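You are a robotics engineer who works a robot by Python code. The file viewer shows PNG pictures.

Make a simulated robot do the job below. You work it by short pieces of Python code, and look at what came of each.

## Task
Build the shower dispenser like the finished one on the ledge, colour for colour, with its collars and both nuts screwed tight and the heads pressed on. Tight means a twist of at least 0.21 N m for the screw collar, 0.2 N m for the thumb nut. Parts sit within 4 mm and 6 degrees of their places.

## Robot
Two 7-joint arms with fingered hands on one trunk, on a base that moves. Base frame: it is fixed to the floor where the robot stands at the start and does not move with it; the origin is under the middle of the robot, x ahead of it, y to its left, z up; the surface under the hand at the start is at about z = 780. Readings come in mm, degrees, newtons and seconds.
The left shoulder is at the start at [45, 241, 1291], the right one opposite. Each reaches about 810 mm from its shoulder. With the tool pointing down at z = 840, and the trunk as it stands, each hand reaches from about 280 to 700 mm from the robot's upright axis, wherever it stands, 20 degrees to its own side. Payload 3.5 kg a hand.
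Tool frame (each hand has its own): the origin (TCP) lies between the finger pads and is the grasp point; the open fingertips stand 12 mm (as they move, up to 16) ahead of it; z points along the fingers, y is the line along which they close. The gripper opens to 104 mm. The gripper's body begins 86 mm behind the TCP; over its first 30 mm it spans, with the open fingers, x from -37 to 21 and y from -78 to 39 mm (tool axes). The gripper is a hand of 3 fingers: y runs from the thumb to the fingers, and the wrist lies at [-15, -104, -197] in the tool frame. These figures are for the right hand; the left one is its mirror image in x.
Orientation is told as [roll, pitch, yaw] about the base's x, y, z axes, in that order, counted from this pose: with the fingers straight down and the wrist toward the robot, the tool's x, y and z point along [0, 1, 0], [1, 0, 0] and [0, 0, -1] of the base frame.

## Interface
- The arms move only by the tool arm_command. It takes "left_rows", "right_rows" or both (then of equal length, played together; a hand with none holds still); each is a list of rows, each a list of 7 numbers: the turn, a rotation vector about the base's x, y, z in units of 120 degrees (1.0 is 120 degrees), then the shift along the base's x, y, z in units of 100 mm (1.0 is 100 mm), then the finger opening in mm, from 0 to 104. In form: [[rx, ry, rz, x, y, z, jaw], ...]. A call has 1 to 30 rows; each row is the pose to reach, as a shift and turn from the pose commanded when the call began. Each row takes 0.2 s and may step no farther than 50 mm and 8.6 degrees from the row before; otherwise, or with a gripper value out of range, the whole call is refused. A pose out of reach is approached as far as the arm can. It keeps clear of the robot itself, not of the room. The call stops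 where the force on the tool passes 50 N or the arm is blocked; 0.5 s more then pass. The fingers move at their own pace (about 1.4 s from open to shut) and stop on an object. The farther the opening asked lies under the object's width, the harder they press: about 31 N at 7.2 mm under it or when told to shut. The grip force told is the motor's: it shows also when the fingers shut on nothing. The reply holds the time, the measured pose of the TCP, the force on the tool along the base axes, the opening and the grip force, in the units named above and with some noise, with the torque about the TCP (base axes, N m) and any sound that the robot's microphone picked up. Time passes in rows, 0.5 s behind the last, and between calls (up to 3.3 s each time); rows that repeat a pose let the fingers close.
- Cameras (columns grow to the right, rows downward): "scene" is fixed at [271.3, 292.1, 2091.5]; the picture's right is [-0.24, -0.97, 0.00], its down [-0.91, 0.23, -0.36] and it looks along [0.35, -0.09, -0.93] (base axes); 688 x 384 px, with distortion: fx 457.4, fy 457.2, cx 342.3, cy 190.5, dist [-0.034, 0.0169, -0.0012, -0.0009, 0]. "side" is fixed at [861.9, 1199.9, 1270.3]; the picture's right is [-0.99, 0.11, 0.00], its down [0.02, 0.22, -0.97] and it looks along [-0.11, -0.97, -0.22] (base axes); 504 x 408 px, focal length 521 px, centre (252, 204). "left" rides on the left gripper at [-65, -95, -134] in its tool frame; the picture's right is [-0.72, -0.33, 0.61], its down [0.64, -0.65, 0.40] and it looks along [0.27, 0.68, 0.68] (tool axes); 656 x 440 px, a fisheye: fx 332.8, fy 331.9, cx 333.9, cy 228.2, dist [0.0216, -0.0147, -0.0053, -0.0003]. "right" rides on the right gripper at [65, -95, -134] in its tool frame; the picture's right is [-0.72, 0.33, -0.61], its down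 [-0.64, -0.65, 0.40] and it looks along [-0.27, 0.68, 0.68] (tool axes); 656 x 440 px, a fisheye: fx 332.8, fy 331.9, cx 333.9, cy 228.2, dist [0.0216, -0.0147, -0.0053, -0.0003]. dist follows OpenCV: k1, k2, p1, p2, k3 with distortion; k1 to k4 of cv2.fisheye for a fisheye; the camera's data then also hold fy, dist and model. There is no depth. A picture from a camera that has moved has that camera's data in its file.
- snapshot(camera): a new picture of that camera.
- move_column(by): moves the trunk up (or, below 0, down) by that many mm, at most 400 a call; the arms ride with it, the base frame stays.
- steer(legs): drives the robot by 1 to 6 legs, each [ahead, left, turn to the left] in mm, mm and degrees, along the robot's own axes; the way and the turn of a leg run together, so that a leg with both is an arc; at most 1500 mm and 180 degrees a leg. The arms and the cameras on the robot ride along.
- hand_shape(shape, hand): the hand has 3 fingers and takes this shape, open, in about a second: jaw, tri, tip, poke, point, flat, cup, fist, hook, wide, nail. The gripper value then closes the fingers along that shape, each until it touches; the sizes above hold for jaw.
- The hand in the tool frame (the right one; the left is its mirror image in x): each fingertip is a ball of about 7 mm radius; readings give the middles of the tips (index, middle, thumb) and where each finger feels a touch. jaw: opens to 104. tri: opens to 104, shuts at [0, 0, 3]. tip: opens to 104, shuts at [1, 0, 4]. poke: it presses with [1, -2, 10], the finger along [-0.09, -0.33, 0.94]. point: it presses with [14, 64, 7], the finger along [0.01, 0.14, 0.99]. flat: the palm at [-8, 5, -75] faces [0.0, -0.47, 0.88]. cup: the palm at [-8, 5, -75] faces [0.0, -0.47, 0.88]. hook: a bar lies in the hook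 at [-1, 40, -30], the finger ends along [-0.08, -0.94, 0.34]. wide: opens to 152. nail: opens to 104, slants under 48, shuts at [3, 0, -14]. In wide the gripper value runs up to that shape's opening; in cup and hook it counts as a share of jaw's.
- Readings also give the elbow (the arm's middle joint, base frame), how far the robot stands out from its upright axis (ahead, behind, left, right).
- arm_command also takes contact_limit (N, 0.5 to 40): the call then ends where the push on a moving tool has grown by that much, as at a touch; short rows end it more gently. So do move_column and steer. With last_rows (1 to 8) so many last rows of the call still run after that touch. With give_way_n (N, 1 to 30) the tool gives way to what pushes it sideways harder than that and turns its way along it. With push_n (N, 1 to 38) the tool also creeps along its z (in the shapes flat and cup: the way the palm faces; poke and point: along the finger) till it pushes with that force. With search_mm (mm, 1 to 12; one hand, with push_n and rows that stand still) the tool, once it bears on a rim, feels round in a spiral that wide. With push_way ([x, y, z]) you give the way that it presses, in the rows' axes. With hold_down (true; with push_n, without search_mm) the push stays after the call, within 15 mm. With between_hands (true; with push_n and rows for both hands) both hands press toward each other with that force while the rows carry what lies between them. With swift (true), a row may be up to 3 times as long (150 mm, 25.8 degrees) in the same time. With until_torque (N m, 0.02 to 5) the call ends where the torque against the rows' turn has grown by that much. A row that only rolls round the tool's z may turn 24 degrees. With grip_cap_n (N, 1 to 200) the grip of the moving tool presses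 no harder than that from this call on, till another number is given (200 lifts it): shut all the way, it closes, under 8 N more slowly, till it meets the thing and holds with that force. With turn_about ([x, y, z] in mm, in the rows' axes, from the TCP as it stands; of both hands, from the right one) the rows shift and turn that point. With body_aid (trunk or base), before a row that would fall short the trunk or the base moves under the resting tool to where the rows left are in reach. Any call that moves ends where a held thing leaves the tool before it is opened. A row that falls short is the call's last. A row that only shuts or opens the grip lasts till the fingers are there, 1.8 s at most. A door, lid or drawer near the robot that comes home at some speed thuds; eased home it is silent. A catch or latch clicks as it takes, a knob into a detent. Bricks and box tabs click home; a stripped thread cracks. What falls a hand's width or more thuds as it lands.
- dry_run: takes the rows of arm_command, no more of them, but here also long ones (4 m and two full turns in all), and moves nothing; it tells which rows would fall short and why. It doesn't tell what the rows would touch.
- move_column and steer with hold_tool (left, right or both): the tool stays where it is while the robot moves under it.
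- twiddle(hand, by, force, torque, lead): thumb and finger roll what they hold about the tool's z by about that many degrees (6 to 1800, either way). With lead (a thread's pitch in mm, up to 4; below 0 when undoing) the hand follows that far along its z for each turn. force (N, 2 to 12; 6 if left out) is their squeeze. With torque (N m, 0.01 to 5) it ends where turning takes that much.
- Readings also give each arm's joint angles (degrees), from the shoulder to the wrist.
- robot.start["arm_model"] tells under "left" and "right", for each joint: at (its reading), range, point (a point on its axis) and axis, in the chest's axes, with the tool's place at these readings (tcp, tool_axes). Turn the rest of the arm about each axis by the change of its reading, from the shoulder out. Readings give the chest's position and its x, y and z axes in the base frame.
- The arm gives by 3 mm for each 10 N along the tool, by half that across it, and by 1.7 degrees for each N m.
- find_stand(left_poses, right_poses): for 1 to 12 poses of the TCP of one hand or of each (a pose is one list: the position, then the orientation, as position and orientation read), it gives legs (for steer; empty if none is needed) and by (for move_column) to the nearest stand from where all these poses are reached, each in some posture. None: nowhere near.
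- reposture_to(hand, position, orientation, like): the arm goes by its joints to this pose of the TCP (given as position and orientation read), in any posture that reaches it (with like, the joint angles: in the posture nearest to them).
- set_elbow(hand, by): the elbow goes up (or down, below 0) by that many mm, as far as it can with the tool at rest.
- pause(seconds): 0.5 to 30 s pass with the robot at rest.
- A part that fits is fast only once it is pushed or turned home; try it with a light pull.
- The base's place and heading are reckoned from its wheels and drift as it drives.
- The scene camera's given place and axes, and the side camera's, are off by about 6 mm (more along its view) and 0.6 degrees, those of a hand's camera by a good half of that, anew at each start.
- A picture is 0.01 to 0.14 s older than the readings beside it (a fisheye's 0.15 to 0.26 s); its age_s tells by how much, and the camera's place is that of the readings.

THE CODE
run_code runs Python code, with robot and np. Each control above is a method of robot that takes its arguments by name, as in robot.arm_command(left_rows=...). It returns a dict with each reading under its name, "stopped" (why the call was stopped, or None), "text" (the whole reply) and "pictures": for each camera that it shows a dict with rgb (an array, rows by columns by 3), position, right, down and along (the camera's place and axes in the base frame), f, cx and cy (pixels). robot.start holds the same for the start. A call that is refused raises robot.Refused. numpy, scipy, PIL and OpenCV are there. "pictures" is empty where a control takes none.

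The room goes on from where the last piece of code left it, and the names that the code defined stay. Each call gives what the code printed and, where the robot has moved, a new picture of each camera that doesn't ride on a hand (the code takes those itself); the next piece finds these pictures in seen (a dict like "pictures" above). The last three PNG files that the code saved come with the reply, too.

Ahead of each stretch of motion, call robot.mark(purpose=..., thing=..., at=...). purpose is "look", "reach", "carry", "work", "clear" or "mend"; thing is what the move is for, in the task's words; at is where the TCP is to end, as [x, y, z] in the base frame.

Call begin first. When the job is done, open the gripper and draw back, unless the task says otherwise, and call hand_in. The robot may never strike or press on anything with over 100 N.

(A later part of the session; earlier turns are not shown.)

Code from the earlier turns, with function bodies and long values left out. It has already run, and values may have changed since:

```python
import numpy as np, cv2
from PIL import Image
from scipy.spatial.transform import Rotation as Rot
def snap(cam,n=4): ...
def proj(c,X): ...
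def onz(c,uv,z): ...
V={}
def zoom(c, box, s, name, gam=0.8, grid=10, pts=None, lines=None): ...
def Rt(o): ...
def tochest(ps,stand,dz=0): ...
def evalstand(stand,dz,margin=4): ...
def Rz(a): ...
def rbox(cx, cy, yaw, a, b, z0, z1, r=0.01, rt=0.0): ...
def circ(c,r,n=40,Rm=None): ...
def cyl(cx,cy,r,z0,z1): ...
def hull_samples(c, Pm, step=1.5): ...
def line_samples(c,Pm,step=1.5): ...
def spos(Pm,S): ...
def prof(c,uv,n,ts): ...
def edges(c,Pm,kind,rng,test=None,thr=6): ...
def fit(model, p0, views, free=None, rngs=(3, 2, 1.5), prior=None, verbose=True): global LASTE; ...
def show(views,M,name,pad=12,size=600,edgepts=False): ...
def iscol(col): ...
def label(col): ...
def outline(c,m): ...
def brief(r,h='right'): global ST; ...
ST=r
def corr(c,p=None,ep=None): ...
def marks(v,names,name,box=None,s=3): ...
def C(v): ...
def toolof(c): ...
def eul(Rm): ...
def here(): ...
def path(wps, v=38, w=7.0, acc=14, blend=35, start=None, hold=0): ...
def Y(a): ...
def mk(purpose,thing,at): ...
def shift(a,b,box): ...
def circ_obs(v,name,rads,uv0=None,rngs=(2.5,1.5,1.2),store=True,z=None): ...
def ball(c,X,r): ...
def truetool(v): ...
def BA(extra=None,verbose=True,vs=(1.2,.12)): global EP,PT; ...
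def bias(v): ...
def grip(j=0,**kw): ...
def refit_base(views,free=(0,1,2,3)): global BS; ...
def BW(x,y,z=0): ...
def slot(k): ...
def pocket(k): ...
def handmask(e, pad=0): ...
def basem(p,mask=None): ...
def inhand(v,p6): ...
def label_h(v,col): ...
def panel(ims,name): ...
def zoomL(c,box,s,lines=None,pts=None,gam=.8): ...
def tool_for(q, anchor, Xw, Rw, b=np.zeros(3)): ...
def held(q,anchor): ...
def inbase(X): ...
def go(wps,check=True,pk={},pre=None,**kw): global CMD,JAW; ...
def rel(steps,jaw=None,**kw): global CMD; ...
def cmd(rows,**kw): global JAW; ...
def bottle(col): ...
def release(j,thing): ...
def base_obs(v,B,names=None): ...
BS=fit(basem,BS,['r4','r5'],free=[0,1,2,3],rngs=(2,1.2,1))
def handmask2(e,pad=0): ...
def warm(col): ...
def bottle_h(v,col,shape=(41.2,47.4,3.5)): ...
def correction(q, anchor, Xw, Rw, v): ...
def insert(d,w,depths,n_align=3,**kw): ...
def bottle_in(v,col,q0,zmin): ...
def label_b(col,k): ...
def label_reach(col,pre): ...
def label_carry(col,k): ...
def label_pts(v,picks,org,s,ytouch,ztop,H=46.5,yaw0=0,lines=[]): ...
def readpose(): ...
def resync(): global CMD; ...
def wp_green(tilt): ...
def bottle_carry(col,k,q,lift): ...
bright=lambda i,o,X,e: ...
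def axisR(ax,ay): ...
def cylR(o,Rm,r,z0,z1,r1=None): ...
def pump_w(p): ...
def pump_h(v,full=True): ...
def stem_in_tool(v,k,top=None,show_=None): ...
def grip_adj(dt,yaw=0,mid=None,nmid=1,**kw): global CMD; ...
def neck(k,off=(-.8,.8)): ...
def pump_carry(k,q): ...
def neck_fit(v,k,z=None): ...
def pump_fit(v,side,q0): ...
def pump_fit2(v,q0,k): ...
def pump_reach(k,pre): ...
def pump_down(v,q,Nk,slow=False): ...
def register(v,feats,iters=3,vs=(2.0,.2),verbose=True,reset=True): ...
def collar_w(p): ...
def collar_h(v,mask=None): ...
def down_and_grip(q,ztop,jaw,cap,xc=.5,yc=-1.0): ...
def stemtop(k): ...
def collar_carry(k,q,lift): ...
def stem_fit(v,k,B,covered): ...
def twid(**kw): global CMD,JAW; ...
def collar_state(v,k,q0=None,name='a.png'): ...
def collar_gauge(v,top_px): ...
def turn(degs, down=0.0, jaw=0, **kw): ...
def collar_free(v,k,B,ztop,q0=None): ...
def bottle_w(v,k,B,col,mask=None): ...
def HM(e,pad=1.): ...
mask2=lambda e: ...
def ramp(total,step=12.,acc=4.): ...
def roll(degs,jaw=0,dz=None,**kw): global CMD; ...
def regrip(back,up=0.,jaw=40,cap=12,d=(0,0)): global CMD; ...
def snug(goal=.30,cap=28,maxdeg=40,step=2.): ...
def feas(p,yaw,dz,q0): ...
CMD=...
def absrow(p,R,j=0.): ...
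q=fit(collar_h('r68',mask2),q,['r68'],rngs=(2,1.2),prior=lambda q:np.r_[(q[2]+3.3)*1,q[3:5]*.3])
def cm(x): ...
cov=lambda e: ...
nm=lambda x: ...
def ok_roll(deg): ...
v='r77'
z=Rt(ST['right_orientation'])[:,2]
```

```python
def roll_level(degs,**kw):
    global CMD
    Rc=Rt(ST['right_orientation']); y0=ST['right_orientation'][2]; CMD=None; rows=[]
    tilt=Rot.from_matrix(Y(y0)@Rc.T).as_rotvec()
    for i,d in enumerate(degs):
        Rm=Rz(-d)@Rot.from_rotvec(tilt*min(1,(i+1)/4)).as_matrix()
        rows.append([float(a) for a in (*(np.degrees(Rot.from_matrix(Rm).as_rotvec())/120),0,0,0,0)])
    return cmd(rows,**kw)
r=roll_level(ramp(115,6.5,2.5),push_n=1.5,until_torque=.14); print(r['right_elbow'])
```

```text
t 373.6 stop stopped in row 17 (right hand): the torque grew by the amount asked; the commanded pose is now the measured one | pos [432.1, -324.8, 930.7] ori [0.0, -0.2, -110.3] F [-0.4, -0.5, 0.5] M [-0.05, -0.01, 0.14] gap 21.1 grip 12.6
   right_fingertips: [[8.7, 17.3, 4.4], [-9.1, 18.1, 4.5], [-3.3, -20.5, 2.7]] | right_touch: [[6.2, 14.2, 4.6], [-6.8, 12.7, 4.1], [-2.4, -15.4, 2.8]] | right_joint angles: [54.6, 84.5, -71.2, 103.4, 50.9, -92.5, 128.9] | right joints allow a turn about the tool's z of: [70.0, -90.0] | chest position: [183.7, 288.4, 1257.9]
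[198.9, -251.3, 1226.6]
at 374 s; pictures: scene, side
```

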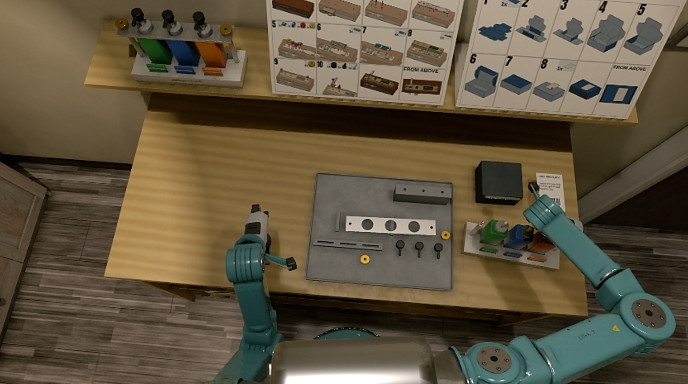

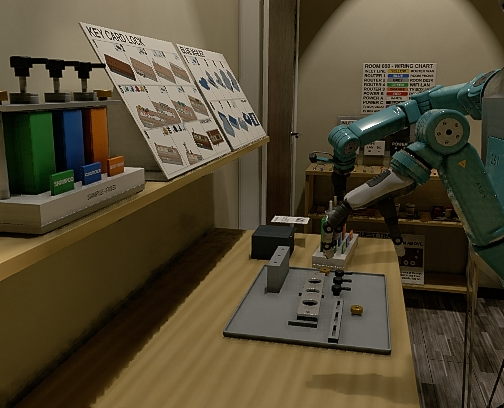

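```python
r=snug(goal=.36,maxdeg=28)
V['r78']=snap('right'); v='r78'; c=C(v)
B=fit(basem,BS,[v],free=[0,1,2,3],rngs=(3,2,1.2,1))
p,M=bottle_w(v,2,B,'orange')
zoom(c,(150,150,450,420),4,'a.png',gam=.6,lines=[outline(c,x) for x in M+basem(B)])
```

```text
t 374.4 stop None | pos [432.3, -324.8, 930.3] ori [0.0, -0.2, -110.3] F [-0.9, -1.0, -0.5] M [-0.04, 0.02, 0.15] gap 19.9 grip 28.0
   right_mean force: [-0.5, -0.48, -0.71] | right_fingertips: [[9.8, 17.2, 4.6], [-9.1, 18.1, 4.5], [-1.8, -19.9, 3.0]] | right_touch: [[7.1, 14.2, 5.1], [-7.6, 13.6, 4.0], [-2.5, -14.9, 2.5]] | right_joint angles: [54.6, 84.5, -71.2, 103.4, 50.9, -92.5, 128.9] | right joints allow a turn about the tool's z of: [70.0, -90.0] | chest position: [184.0, 288.4, 1257.9]
t 377.7 stop stopped in row 9 (right hand): the torque grew by the amount asked; the commanded pose is now the measured one | pos [432.5, -325.0, 930.5] ori [0.2, -0.4, -124.5] F [-1.6, -0.9, -0.1] M [-0.04, 0.0, 0.35] gap 19.9 grip 27.9
   right_fingertips: [[7.9, 17.3, 4.3], [-8.7, 16.8, 3.4], [2.4, -19.6, 3.3]] | right_touch: [[5.9, 14.0, 3.7], [-6.9, 13.0, 4.6], [1.7, -16.2, 3.1]] | right_joint angles: [55.5, 79.9, -69.1, 97.0, 55.3, -100.2, 137.3] | right joints allow a turn about the tool's z of: [60.0, -100.0] | chest position: [183.8, 288.4, 1257.9]
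fit [ 459.27 -263.95  -25.07  817.15   68.16   44.19   50.19  -42.04    6.07   47.09  -10.92   90.34  270.59  119.12] n 154 med 0.23 sd [0.14 0.07 0.07 0.19]
fit [-0.35 -0.26 -1.06  0.14 -0.15] n 66 med 0.13 sd [0.42 0.53 0.36 0.25 1.61]
at 378 s; pictures: scene, side, a.png
```

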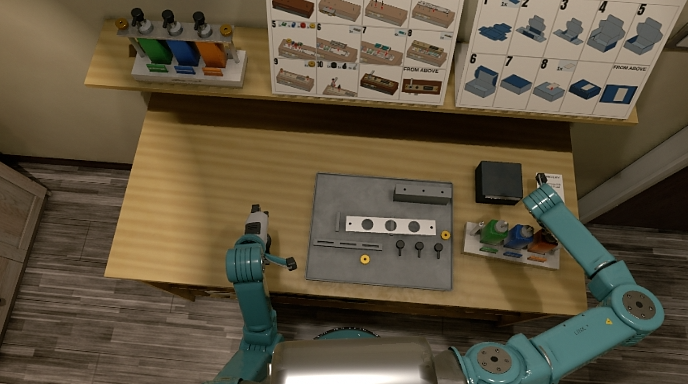

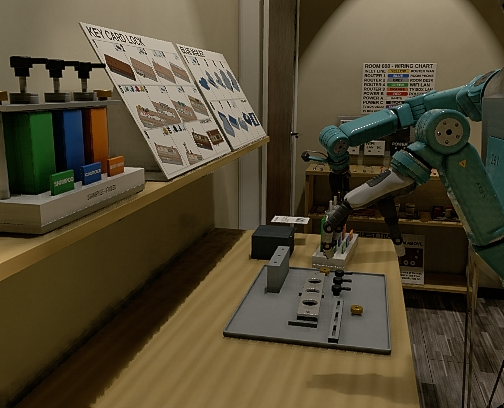

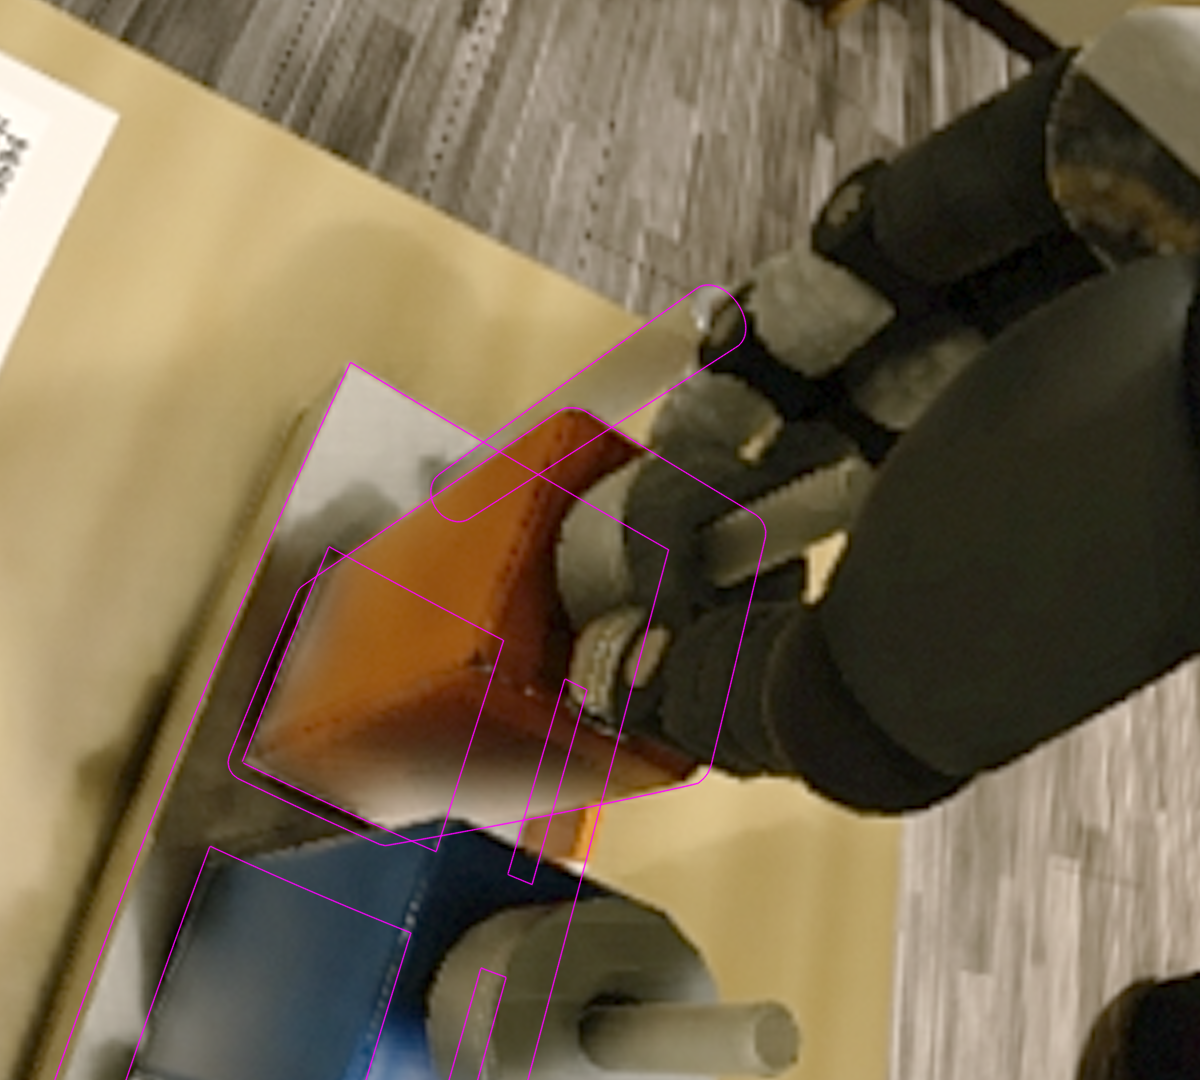

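```python
resync()
mk('clear','screw collar',CMD[0]+[0,0,90])
r=cmd([[0,0,3.5/120,0,0,0,0.],[0,0,3.5/120,0,0,0,44.]])
r=robot.move_column(by=90); brief(r); print(r['chest position'],r['right_joint angles'],r['right_elbow']); resync()
pc=(PT['plL']+PT['plR'])/2; dy=PT['plL']-PT['plR']; pyaw=np.degrees(np.arctan2(-dy[0],dy[1])); print(pc,pyaw)
tp=np.r_[pc[:2],823.]
wps=[(np.array([520,-80,1000.]),Y(-55),52),(tp+[-4,-8,70],Y(pyaw-3),60),(tp,Y(pyaw),60)]
pk=dict(v=42,w=8,acc=12,blend=[80,45],hold=2)
rows=path(wps,start=CMD,**pk); print(len(rows),robot.dry_run(right_rows=rows)['text'])
```

```text
t 379.3 stop None | pos [434.9, -323.5, 930.7] ori [0.2, -0.5, -121.9] F [0.7, 0.0, 0.2] M [0.0, -0.04, -0.01] gap 43.6 grip 0.0
   right_fingertips: [[8.1, 28.8, 3.9], [-9.4, 28.2, 4.3], [-0.1, -31.2, 2.9]] | right_joint angles: [55.2, 80.7, -69.2, 98.3, 54.4, -99.1, 135.7] | right joints allow a turn about the tool's z of: [60.0, -100.0] | chest position: [184.0, 288.5, 1257.9]
t 380.9 stop None | pos [434.2, -323.4, 1019.3] ori [0.2, -0.3, -121.8] F [0.3, -0.4, -0.3] M [0.01, -0.02, -0.01] gap 43.8 grip 0.1
[168.0, 289.6, 1348.2] [32.0, 73.8, -41.3, 94.4, 46.5, -105.1, 129.3] [198.6, -241.5, 1269.6]
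[594.42  59.18 800.81] -16.95521553377779
20 every row is in reach
right fingertips at the last pose, as now bent (base frame): [[625.0, 58.0, 820.0], [620.0, 42.0, 820.0], [565.0, 68.0, 821.0]]
at 381 s; pictures: scene, side
```

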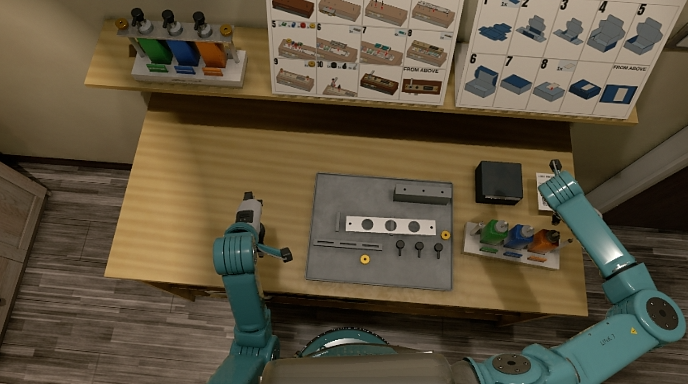

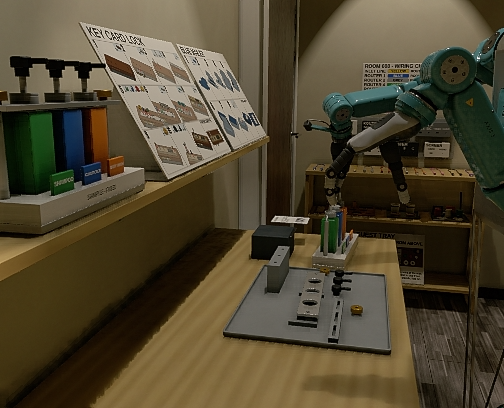

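```python
V['r79']=snap('right'); V['s79']=snap('side')
Image.fromarray(np.clip(C('r79')['rgb'],0,255).astype(np.uint8)).resize((1312,880),Image.BICUBIC).save('b.png')
mk('reach','top plate',np.r_[pc[:2],801])
r=go(wps,pk=pk)
V['r80']=snap('right'); c=C('r80')
def plate_pts(o,Rm,L=261.,W=45.,T=6.,sp=119.1,pit=68.16,rb=17.5,rs=4.):
    # local: x along the length (tool x), y across, z down; origin on the top face
    P=lambda q:np.array(q,float)@Rm.T+o
    top=P([[L/2,W/2,0],[L/2,-W/2,0],[-L/2,-W/2,0],[-L/2,W/2,0],[L/2,W/2,0]])
    return top,[circ(P([k*pit,0,0]),rb,Rm=Rm) for k in (1,0,-1)],[circ(P([k*sp,0,0]),rs,Rm=Rm) for k in (1,-1)],np.vstack([top[:4],top[:4]+Rm[:,2]*T])
t,b,s_,h=plate_pts(pc,Y(pyaw))
zoom(c,(60,60,560,440),2.6,'a.png',gam=.7,lines=[t]+b+s_)
```

```text
t 385.2 stop None | pos [594.0, 57.2, 824.6] ori [-0.3, 0.1, -17.1] F [-0.2, -0.3, 0.6] M [0.0, 0.0, -0.01] gap 59.6 grip 0.1
   right_mean force: [-0.21, -0.15, -0.33] | right_fingertips: [[9.1, 36.8, 3.5], [-8.6, 35.7, 4.5], [-0.2, -38.2, 2.4]] | right_joint angles: [36.1, 32.1, -72.8, 86.3, 5.4, -61.3, 80.9] | right joints allow a turn about the tool's z of: [100.0, -50.0] | chest position: [167.7, 289.8, 1347.8]
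   at [595.52  57.11 824.67] [ -0.22  -0.07 -17.08] err [ 1.1  -2.07  1.67] 20 rows
at 385 s; pictures: scene, side, b.png, a.png
```

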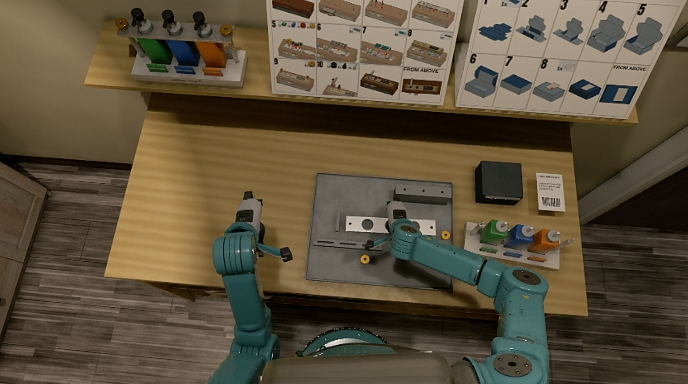

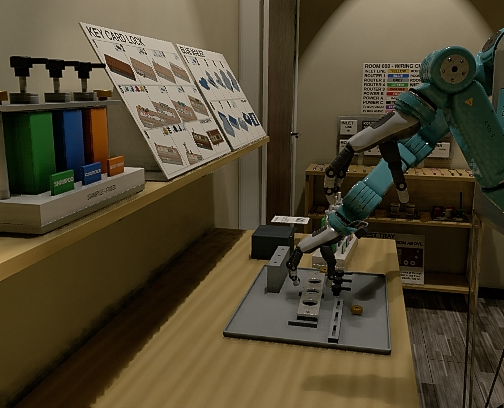

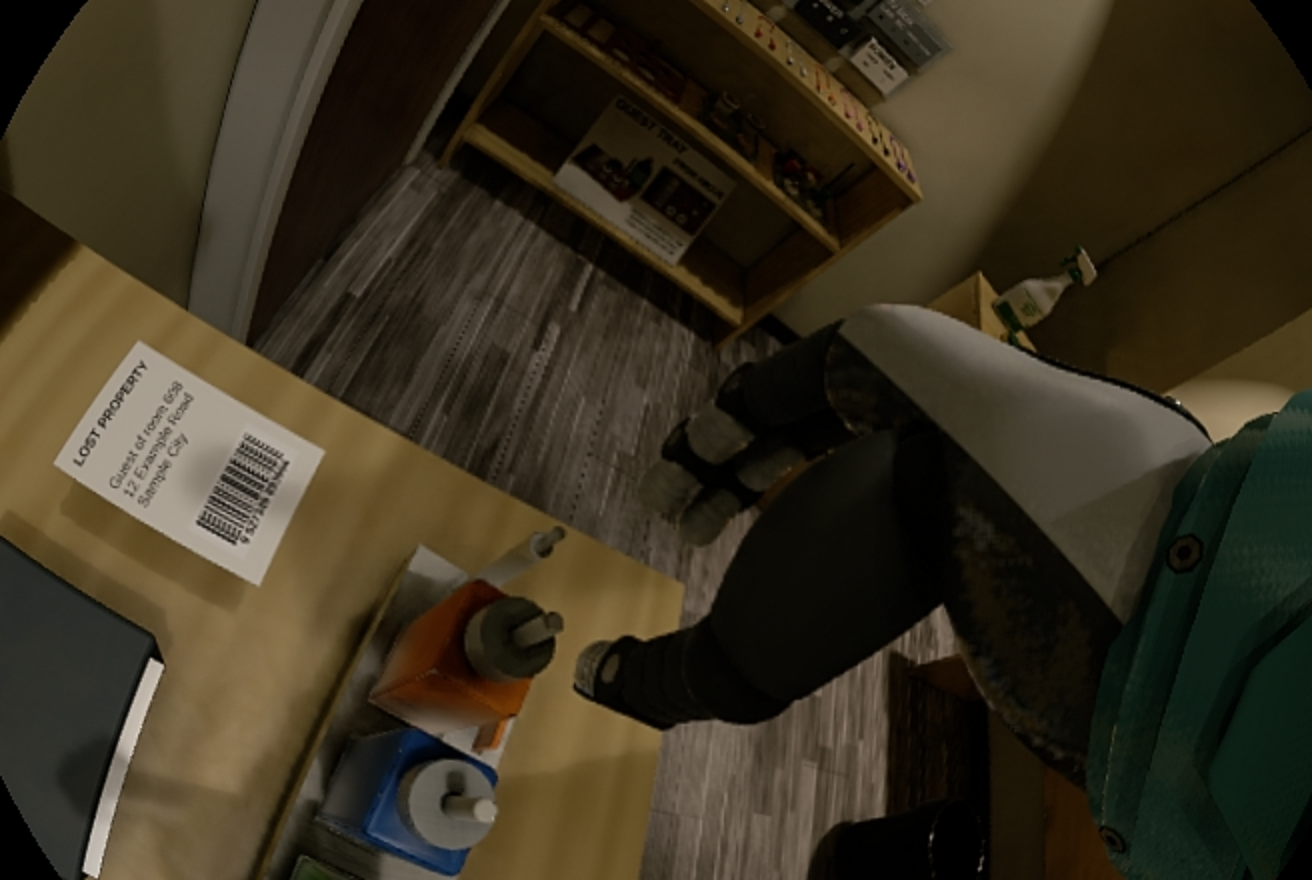

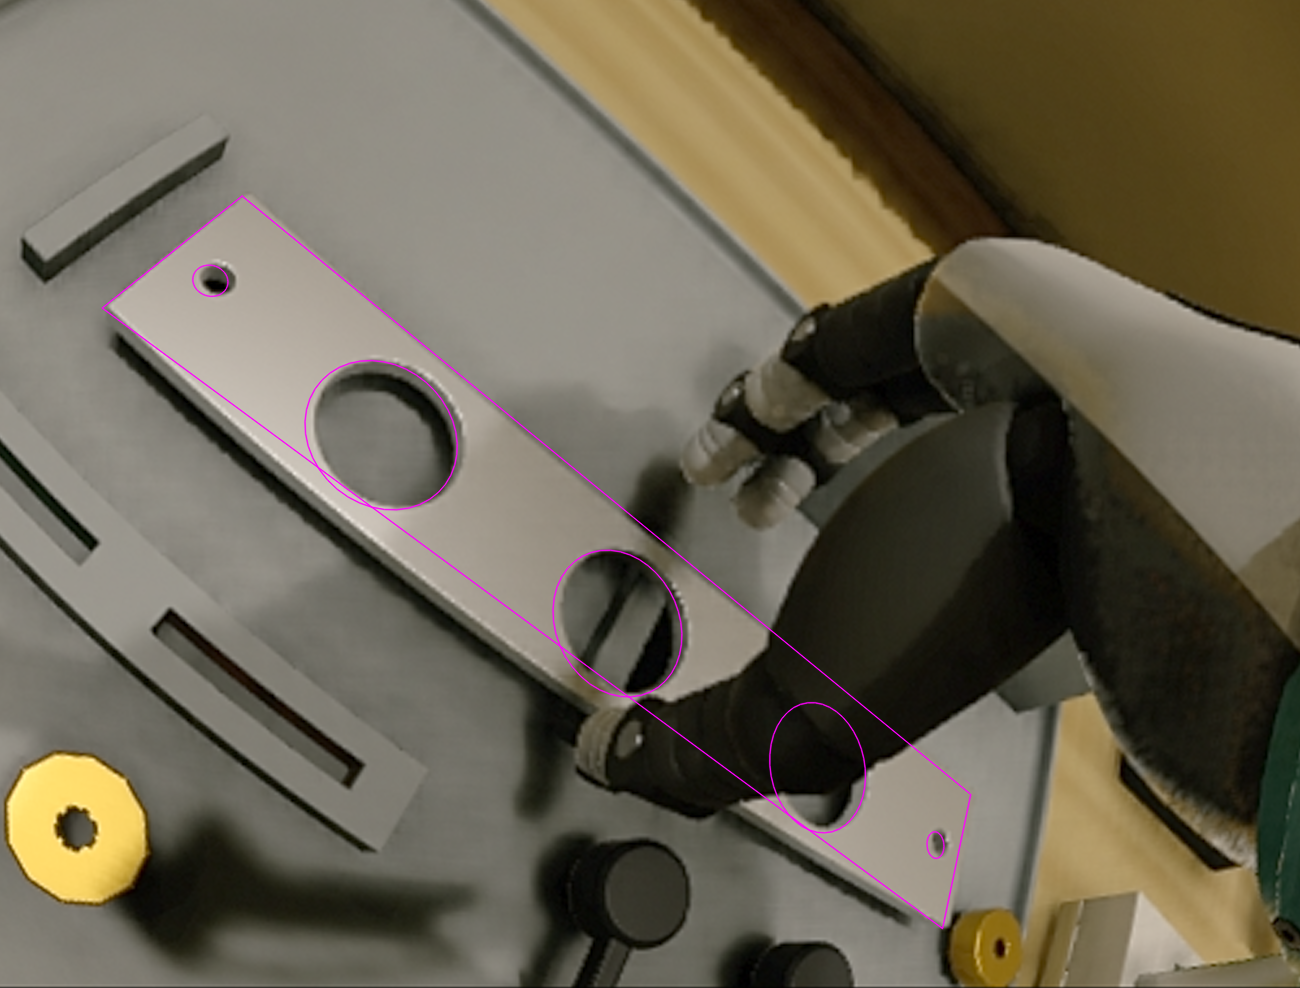

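```python
OPENPOLY=np.array([(572,740),(590,708),(660,695),(730,675),(765,650),(800,520),(760,532),(728,505),(735,480),(700,492),(678,470),(720,395),(790,320),(930,255),(1300,255),(1300,880),(1180,850),(1070,640),(880,770),(770,805),(700,822),(580,785)],float)/2.6+[60,60]
def polymask(P,pad=2.): 
    P=P.astype(np.float32); return lambda e:np.array([cv2.pointPolygonTest(P,(float(a),float(b)),True)>-pad for a,b in e])
def dense(P,n=12): return np.vstack([np.linspace(a,b,n,endpoint=False) for a,b in zip(P[:-1],P[1:])]+[P[-1:]])
def plate_m(pose,mask,dims=None):
    def m(p):
        o,Rm=pose(p); L,W,T,sp,pit,rb,rs=p[6:13]
        t,b,s_,h=plate_pts(o,Rm,L,W,T,sp,pit,rb,rs); tt=lambda i,o_,X,e:~mask(e)
        far=dense(np.array([t[1],t[0],t[3]]))
        return [(far,'line',tt)]+[(x,'line',tt) for x in b+s_]+[(dense(np.array([t[1],t[2]]))+Rm[:,2]*T,'line',tt),(dense(np.array([t[3],t[2]])),'line',tt)]
    return m
v='r80'; pose=lambda p:inhand(v,p[:6]); tp_,tR=truetool(v)
D0=[261,45,6,119.1,68.16,17.5,4]
q0=np.r_[(pc-tp_)@tR+[-1,1,0],0,0,0,D0]; m=plate_m(pose,polymask(OPENPOLY))
q=fit(m,q0,[v],free=range(6),rngs=(4,3,2))
q=fit(m,q,[v],free=[0,1,2,3,4,5,6,7,8,11,12],rngs=(2,1.5,1.2))
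o,Rm=pose(q); print(o,eul(Rm))
zoom(c,(80,110,460,440),3.6,'a.png',gam=.7,lines=[x[0] for x in m(q)])
zoom(c,(250,250,350,350),10,'b.png',gam=.6)
```

```text
fit [  0.73  -0.69  22.89  -0.31   0.36  -0.2  261.    45.     6.   119.1   68.16  17.5    4.  ] n 765 med 0.19 sd [0.04 0.04 0.07 0.11 0.05 0.03]
fit [  0.6   -0.35  23.51   0.44   0.23  -0.14 262.11  45.92   5.4  119.1   68.16  17.36   3.84] n 764 med 0.11 sd [0.03 0.07 0.1  0.23 0.04 0.03 0.17 0.17 0.18 0.03 0.07]
[595.37  57.7  801.16] [  0.01   0.37 -16.94]
at 385 s; pictures: a.png, b.png
```

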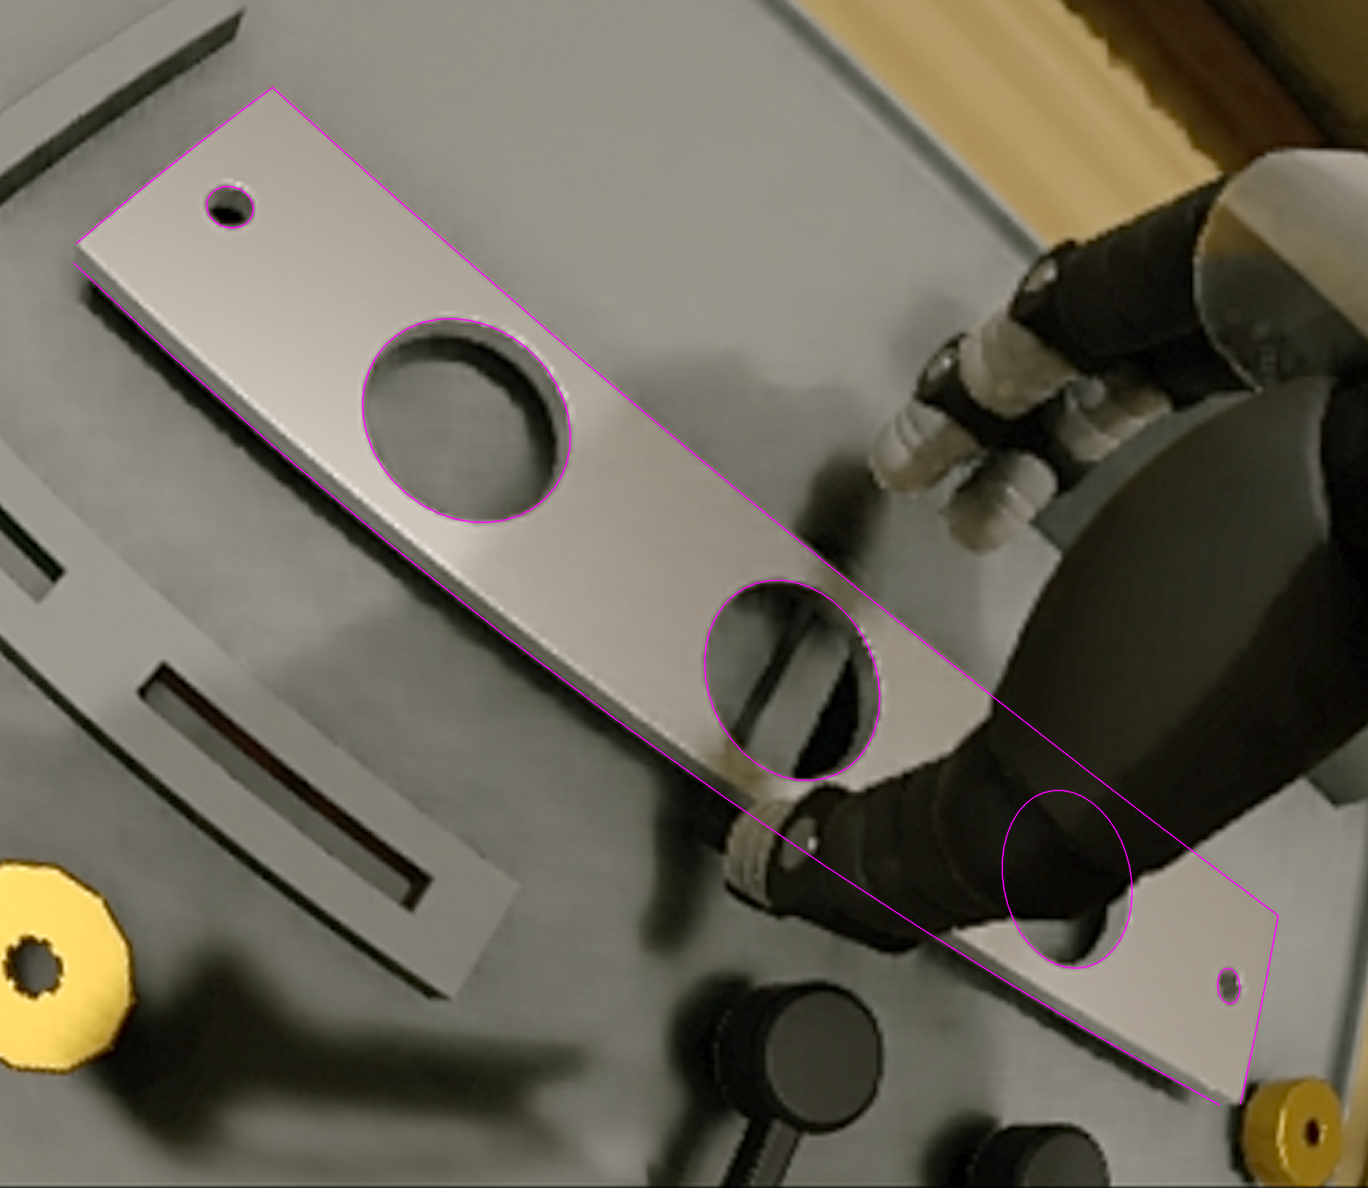

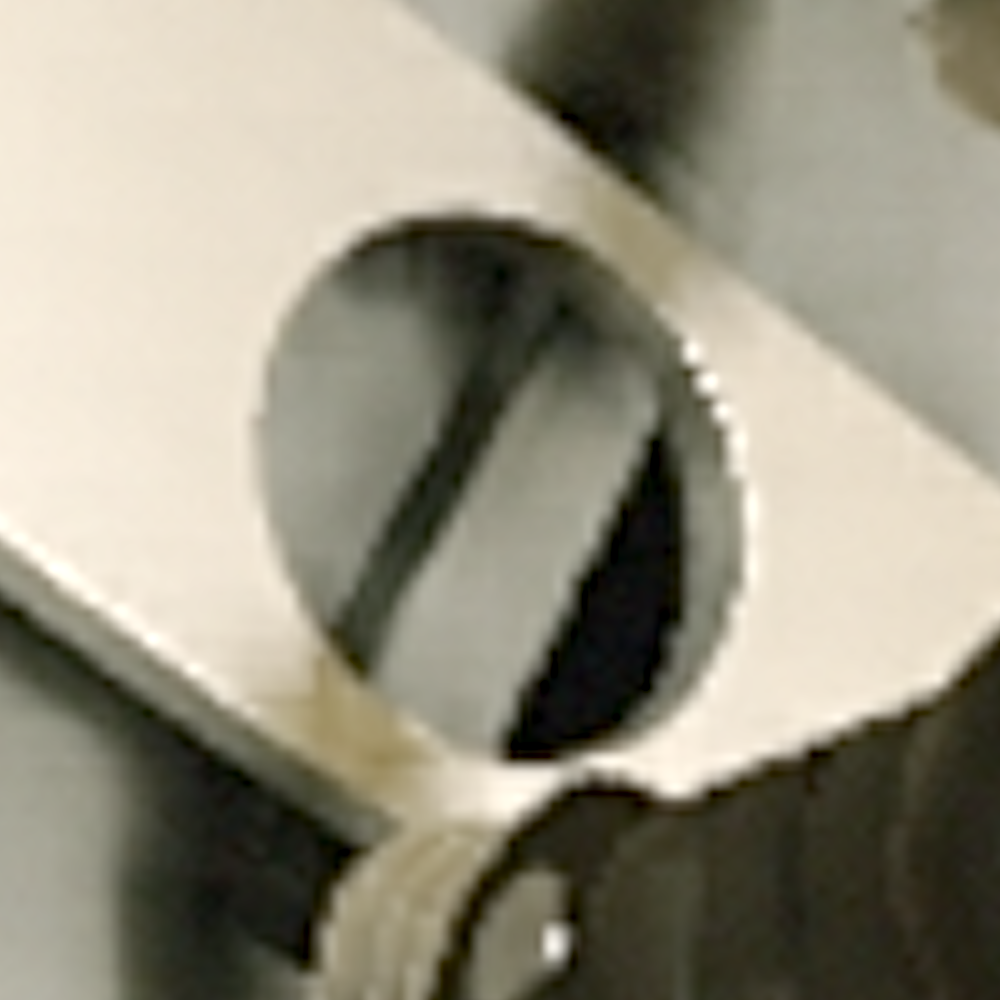

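```python
zb=o[2]-5.6
loc=lambda X:(X-o)@Rm
for u in [(530,370),(380,660),(660,420),(505,750)]:
    print('mid bar top edge',loc(onz(c,np.array(u)/10+[250,250],zb)[0]))
for u in [(22,237),(45,260),(205,113),(228,135)]:
    print('left bar top corner',loc(onz(c,np.array(u)/2.6+[60,60],zb)[0]))
X=onz(c,np.array((45,282))/2.6+[60,60],785.6)[0]; print('foot',loc(X))
for v_ in ('r57','r55','r67','r68'):
    pass
c2_=C('r57'); 
L=[dense(np.array([[x,32.5,5.6],[x,-32.5,5.6]])@Rm.T+o) for x in (-5,5)]
panel([zoom(C(v_),tuple(np.r_[proj(C(v_),o)[0]-45,proj(C(v_),o)[0]+45]),7,None,gam=.6,lines=L+plate_pts(o,Rm)[1]) for v_ in ('r57','r68')],'a.png')
```

```text
mid bar top edge [-0.15 11.13  5.53]
mid bar top edge [  0.22 -11.93   5.68]
mid bar top edge [-9.78 14.25  5.51]
mid bar top edge [ -9.6  -11.93   5.68]
left bar top corner [159.81 -23.04   5.76]
left bar top corner [151.51 -22.87   5.76]
left bar top corner [159.    36.3    5.38]
left bar top corner [149.8   36.08   5.38]
foot [152.09 -22.03  15.72]
at 385 s; pictures: a.png
```

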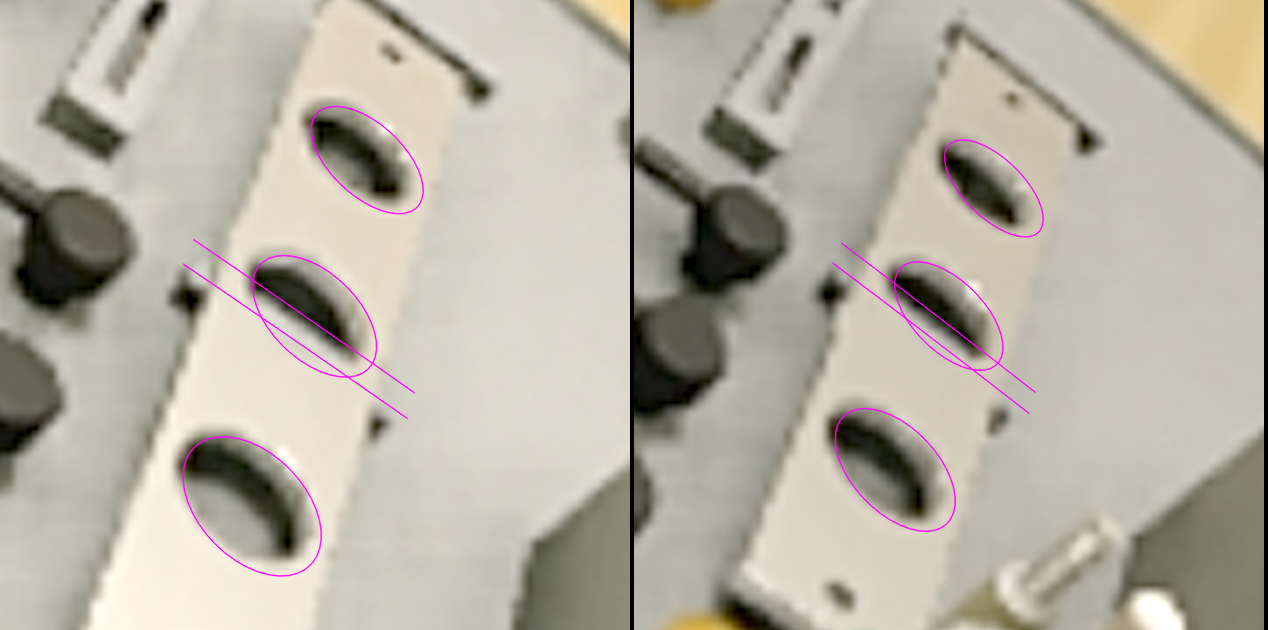

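```python
for u in [(428,772),(378,850),(170,560)]:
    print('rack corner',loc(onz(c,np.array(u)/2.6+[60,60],793.6)[0]))
PD=q[6:13].copy(); QP=q.copy()
d=CMD[1]@np.array([q[0]+16.5,q[1]+.3,q[2]-.7]); print(d)
mk('reach','top plate',CMD[0]+d)
r=rel([np.r_[d[:2]*a,d[2]*b] for a,b in ((.2,.05),(.5,.15),(.8,.3),(1,.45),(1,.62),(1,.78),(1,.92),(1,1))],jaw=57,contact_limit=3)
V['r81']=snap('right'); v='r81'; c=C(v); m=plate_m(pose,polymask(OPENPOLY))
q=fit(m,np.r_[-16.5,0,.7,QP[3:6],PD],[v],free=range(6),rngs=(6,4,3,2,1.2))
zoom(c,(60,60,480,440),3.2,'a.png',gam=.7,lines=[x[0] for x in m(q)])
```

```text
rack corner [ 21.02 -53.65   7.91]
rack corner [ 22.17 -73.03   8.04]
rack corner [ 86.58 -50.89   7.9 ]
[  4.94  16.37 -22.81]
t 387.3 stop None | pos [599.9, 75.0, 800.0] ori [-0.3, 0.1, -17.1] F [-0.3, -0.4, -0.1] M [-0.02, 0.04, -0.02] gap 57.1 grip 0.1
   right_fingertips: [[9.2, 36.1, 4.5], [-8.6, 35.7, 4.5], [0.1, -36.2, 2.7]] | right_joint angles: [35.2, 27.2, -73.1, 79.1, 2.8, -58.7, 81.8] | right joints allow a turn about the tool's z of: [80.0, -50.0] | chest position: [167.6, 289.8, 1347.8]
   at [598.38  74.33 799.45] [ -0.23   0.13 -17.01]
fit [-16.68   0.38   0.87   0.56   0.26  -0.2  262.11  45.92   5.4  119.1   68.16  17.36   3.84] n 736 med 0.12 sd [0.03 0.04 0.05 0.07 0.03 0.02]
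at 387 s; pictures: scene, side, a.png
```

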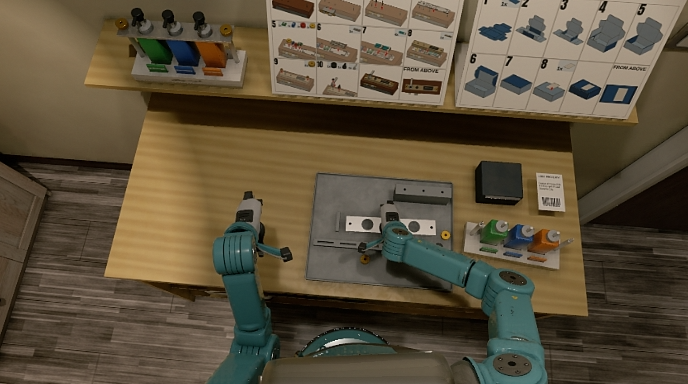

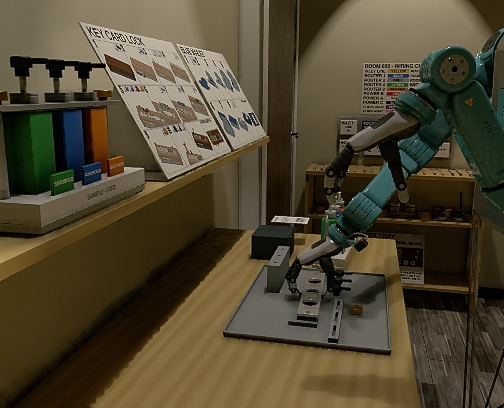

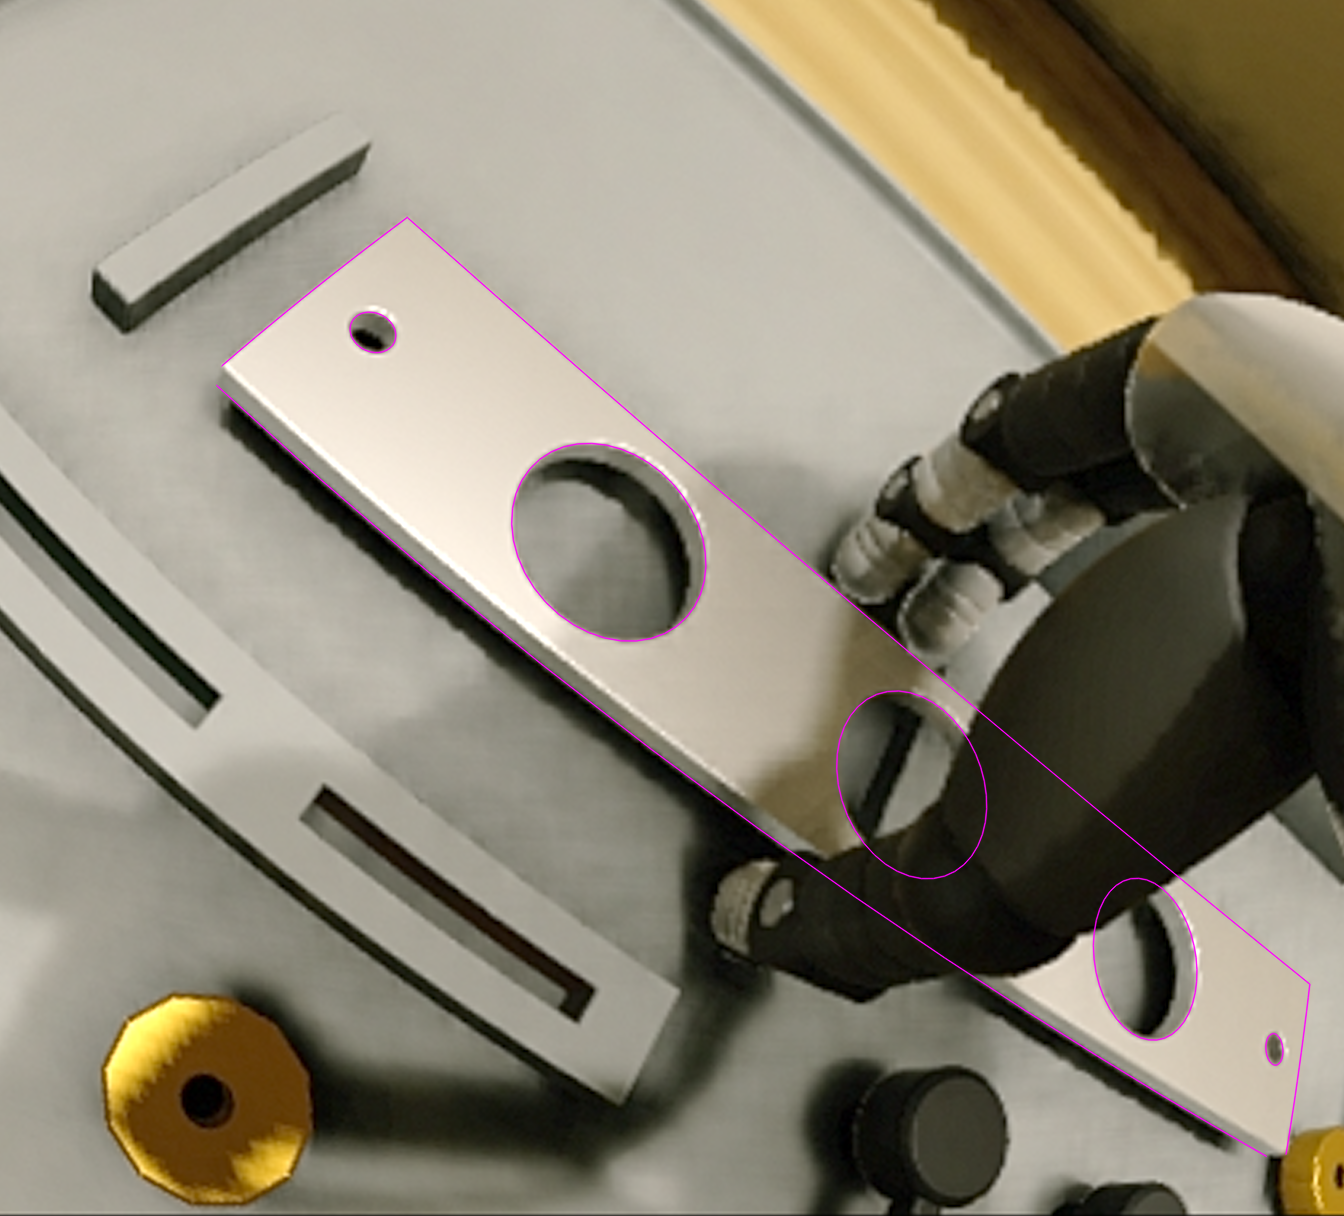

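```python
r=cmd([[0.]*7,[0.]*7],grip_cap_n=30)
V['r82']=snap('right'); v='r82'; c=C(v)
GP=np.array([(738,850),(770,822),(850,820),(930,800),(965,720),(930,680),(885,660),(880,625),(835,620),(815,580),(860,500),(965,390),(1150,315),(1344,315),(1344,880),(1280,815),(1100,935),(1000,985),(860,985),(745,930)],float)/3.2+[60,60]
m=plate_m(pose,polymask(GP,3))
q=fit(m,q,[v],free=range(6),rngs=(4,3,2,1.2))
zoom(c,(60,60,480,440),3.2,'a.png',gam=.7,lines=[x[0] for x in m(q)])
```

```text
t 388.8 stop None | pos [600.0, 74.9, 799.9] ori [-0.3, 0.1, -17.1] F [-0.1, -0.8, 0.0] M [0.0, -0.02, 0.01] gap 37.1 grip 30.2
   right_mean force: [0.1, -0.08, 0.09] | right_fingertips: [[8.6, 27.5, 4.2], [-8.8, 26.0, 3.0], [-0.4, -28.6, 3.4]] | right_touch: [[8.2, 22.9, 3.9], [-9.2, 23.5, 3.3], [-0.4, -22.9, 3.4]] | right_joint angles: [35.2, 27.2, -73.1, 79.1, 2.8, -58.6, 81.8] | right joints allow a turn about the tool's z of: [80.0, -50.0] | chest position: [167.7, 289.7, 1347.8]
fit [-16.83   0.12  -0.75   0.54   1.09  -0.04 262.11  45.92   5.4  119.1   68.16  17.36   3.84] n 672 med 0.12 sd [0.03 0.04 0.05 0.08 0.03 0.02]
at 389 s; pictures: scene, side, a.png
```

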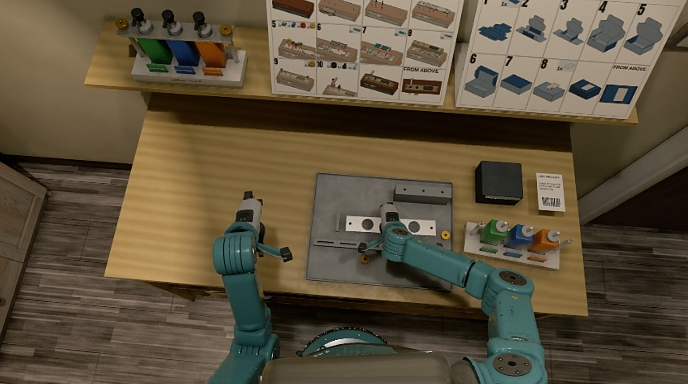

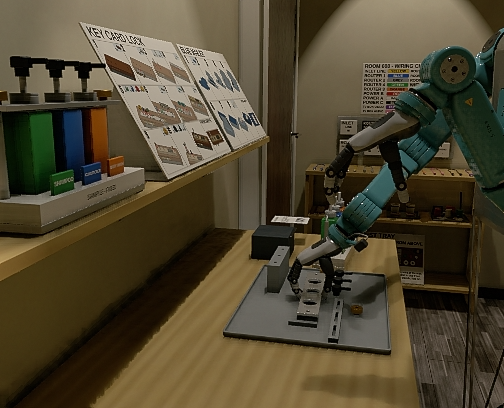

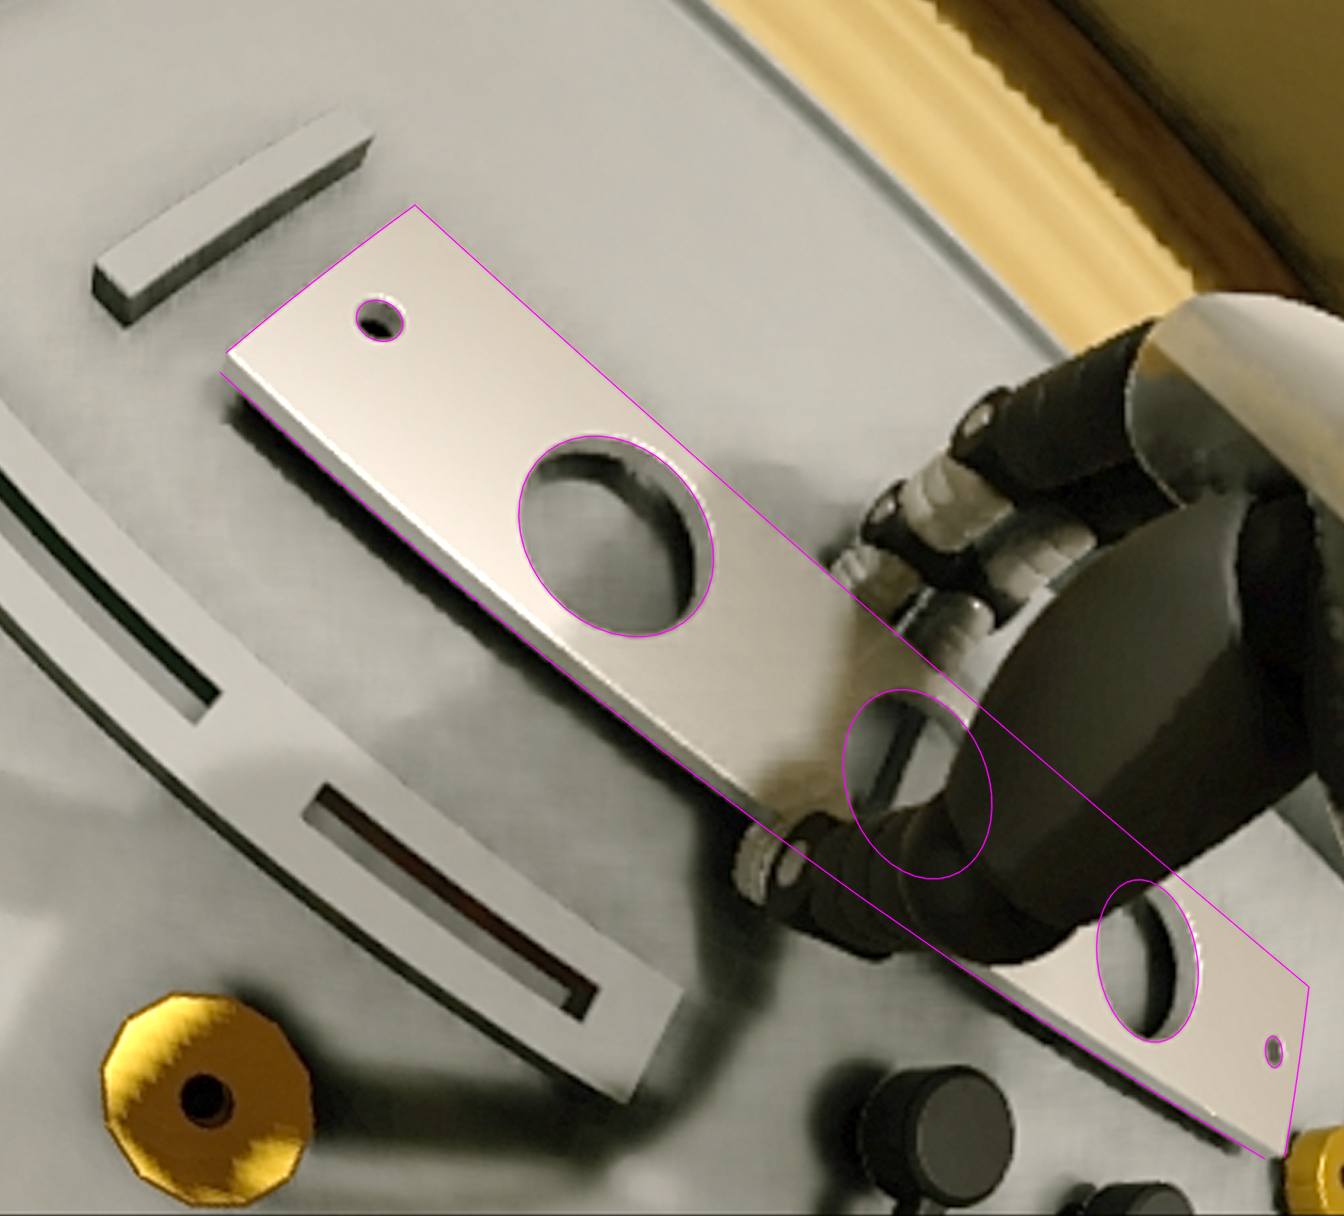

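```python
V['r83']=snap('right'); v='r83'
q2=fit(m,q,[v],free=range(6),rngs=(4,3,2,1.2))
if np.abs(q2[:6]-q[:6]).max()<.5:
    tp,tR=tool_for(q2[:6],[0,0,0],np.array([460.0,-264.5,945.]),Y(-25.0)); print(tp,eul(tR))
    wps=[(CMD[0]+[0,0,110],CMD[1],0),(np.array([565,5,990.]),Y(-19),0),(tp+[8,20,50],tR,0),(tp+[0,0,28],tR,0),(tp,tR,0)]
    mk('carry','top plate',tp-[0,0,27])
    r=go(wps,pk=dict(v=30,w=5,acc=5,blend=[50,60,25,8],hold=3))
    V['r84']=snap('right',6); v='r84'; c=C(v)
    q=fit(m,q2,[v],free=range(6),rngs=(4,3,2,1.2))
    zoom(c,(60,60,520,440),3,'a.png',gam=.7,lines=[x[0] for x in m(q)])
```

```text
fit [-16.83   0.11  -0.76   0.55   1.1   -0.04 262.11  45.92   5.4  119.1   68.16  17.36   3.84] n 673 med 0.11 sd [0.03 0.04 0.05 0.08 0.03 0.02]
[ 467.03 -249.22  943.92] [ -1.1   -0.55 -25.04]
t 394.3 stop None | pos [467.5, -250.4, 944.9] ori [-1.4, -0.4, -24.8] F [0.0, -0.2, -1.9] M [-0.02, -0.01, 0.03] gap 36.2 grip 30.0
   right_mean force: [0.2, -0.19, -1.44] | right_fingertips: [[8.6, 27.5, 4.2], [-9.0, 26.9, 3.9], [-0.4, -28.6, 3.4]] | right_touch: [[8.7, 22.9, 4.2], [-8.5, 23.1, 3.7], [-0.5, -22.8, 3.0]] | right_joint angles: [25.4, 88.5, -64.1, 107.0, 23.6, -33.5, 80.8] | right joints allow a turn about the tool's z of: [150.0, -10.0] | chest position: [167.6, 289.6, 1348.7]
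   at [ 466.63 -250.85  944.44] [ -1.33  -0.42 -24.98] err [-0.39 -1.62  0.52] 27 rows
fit [-17.1    0.35   0.58   0.32   4.55  -0.38 262.11  45.92   5.4  119.1   68.16  17.36   3.84] n 679 med 0.15 sd [0.02 0.04 0.05 0.08 0.03 0.03]
at 394 s; pictures: scene, side, a.png
```

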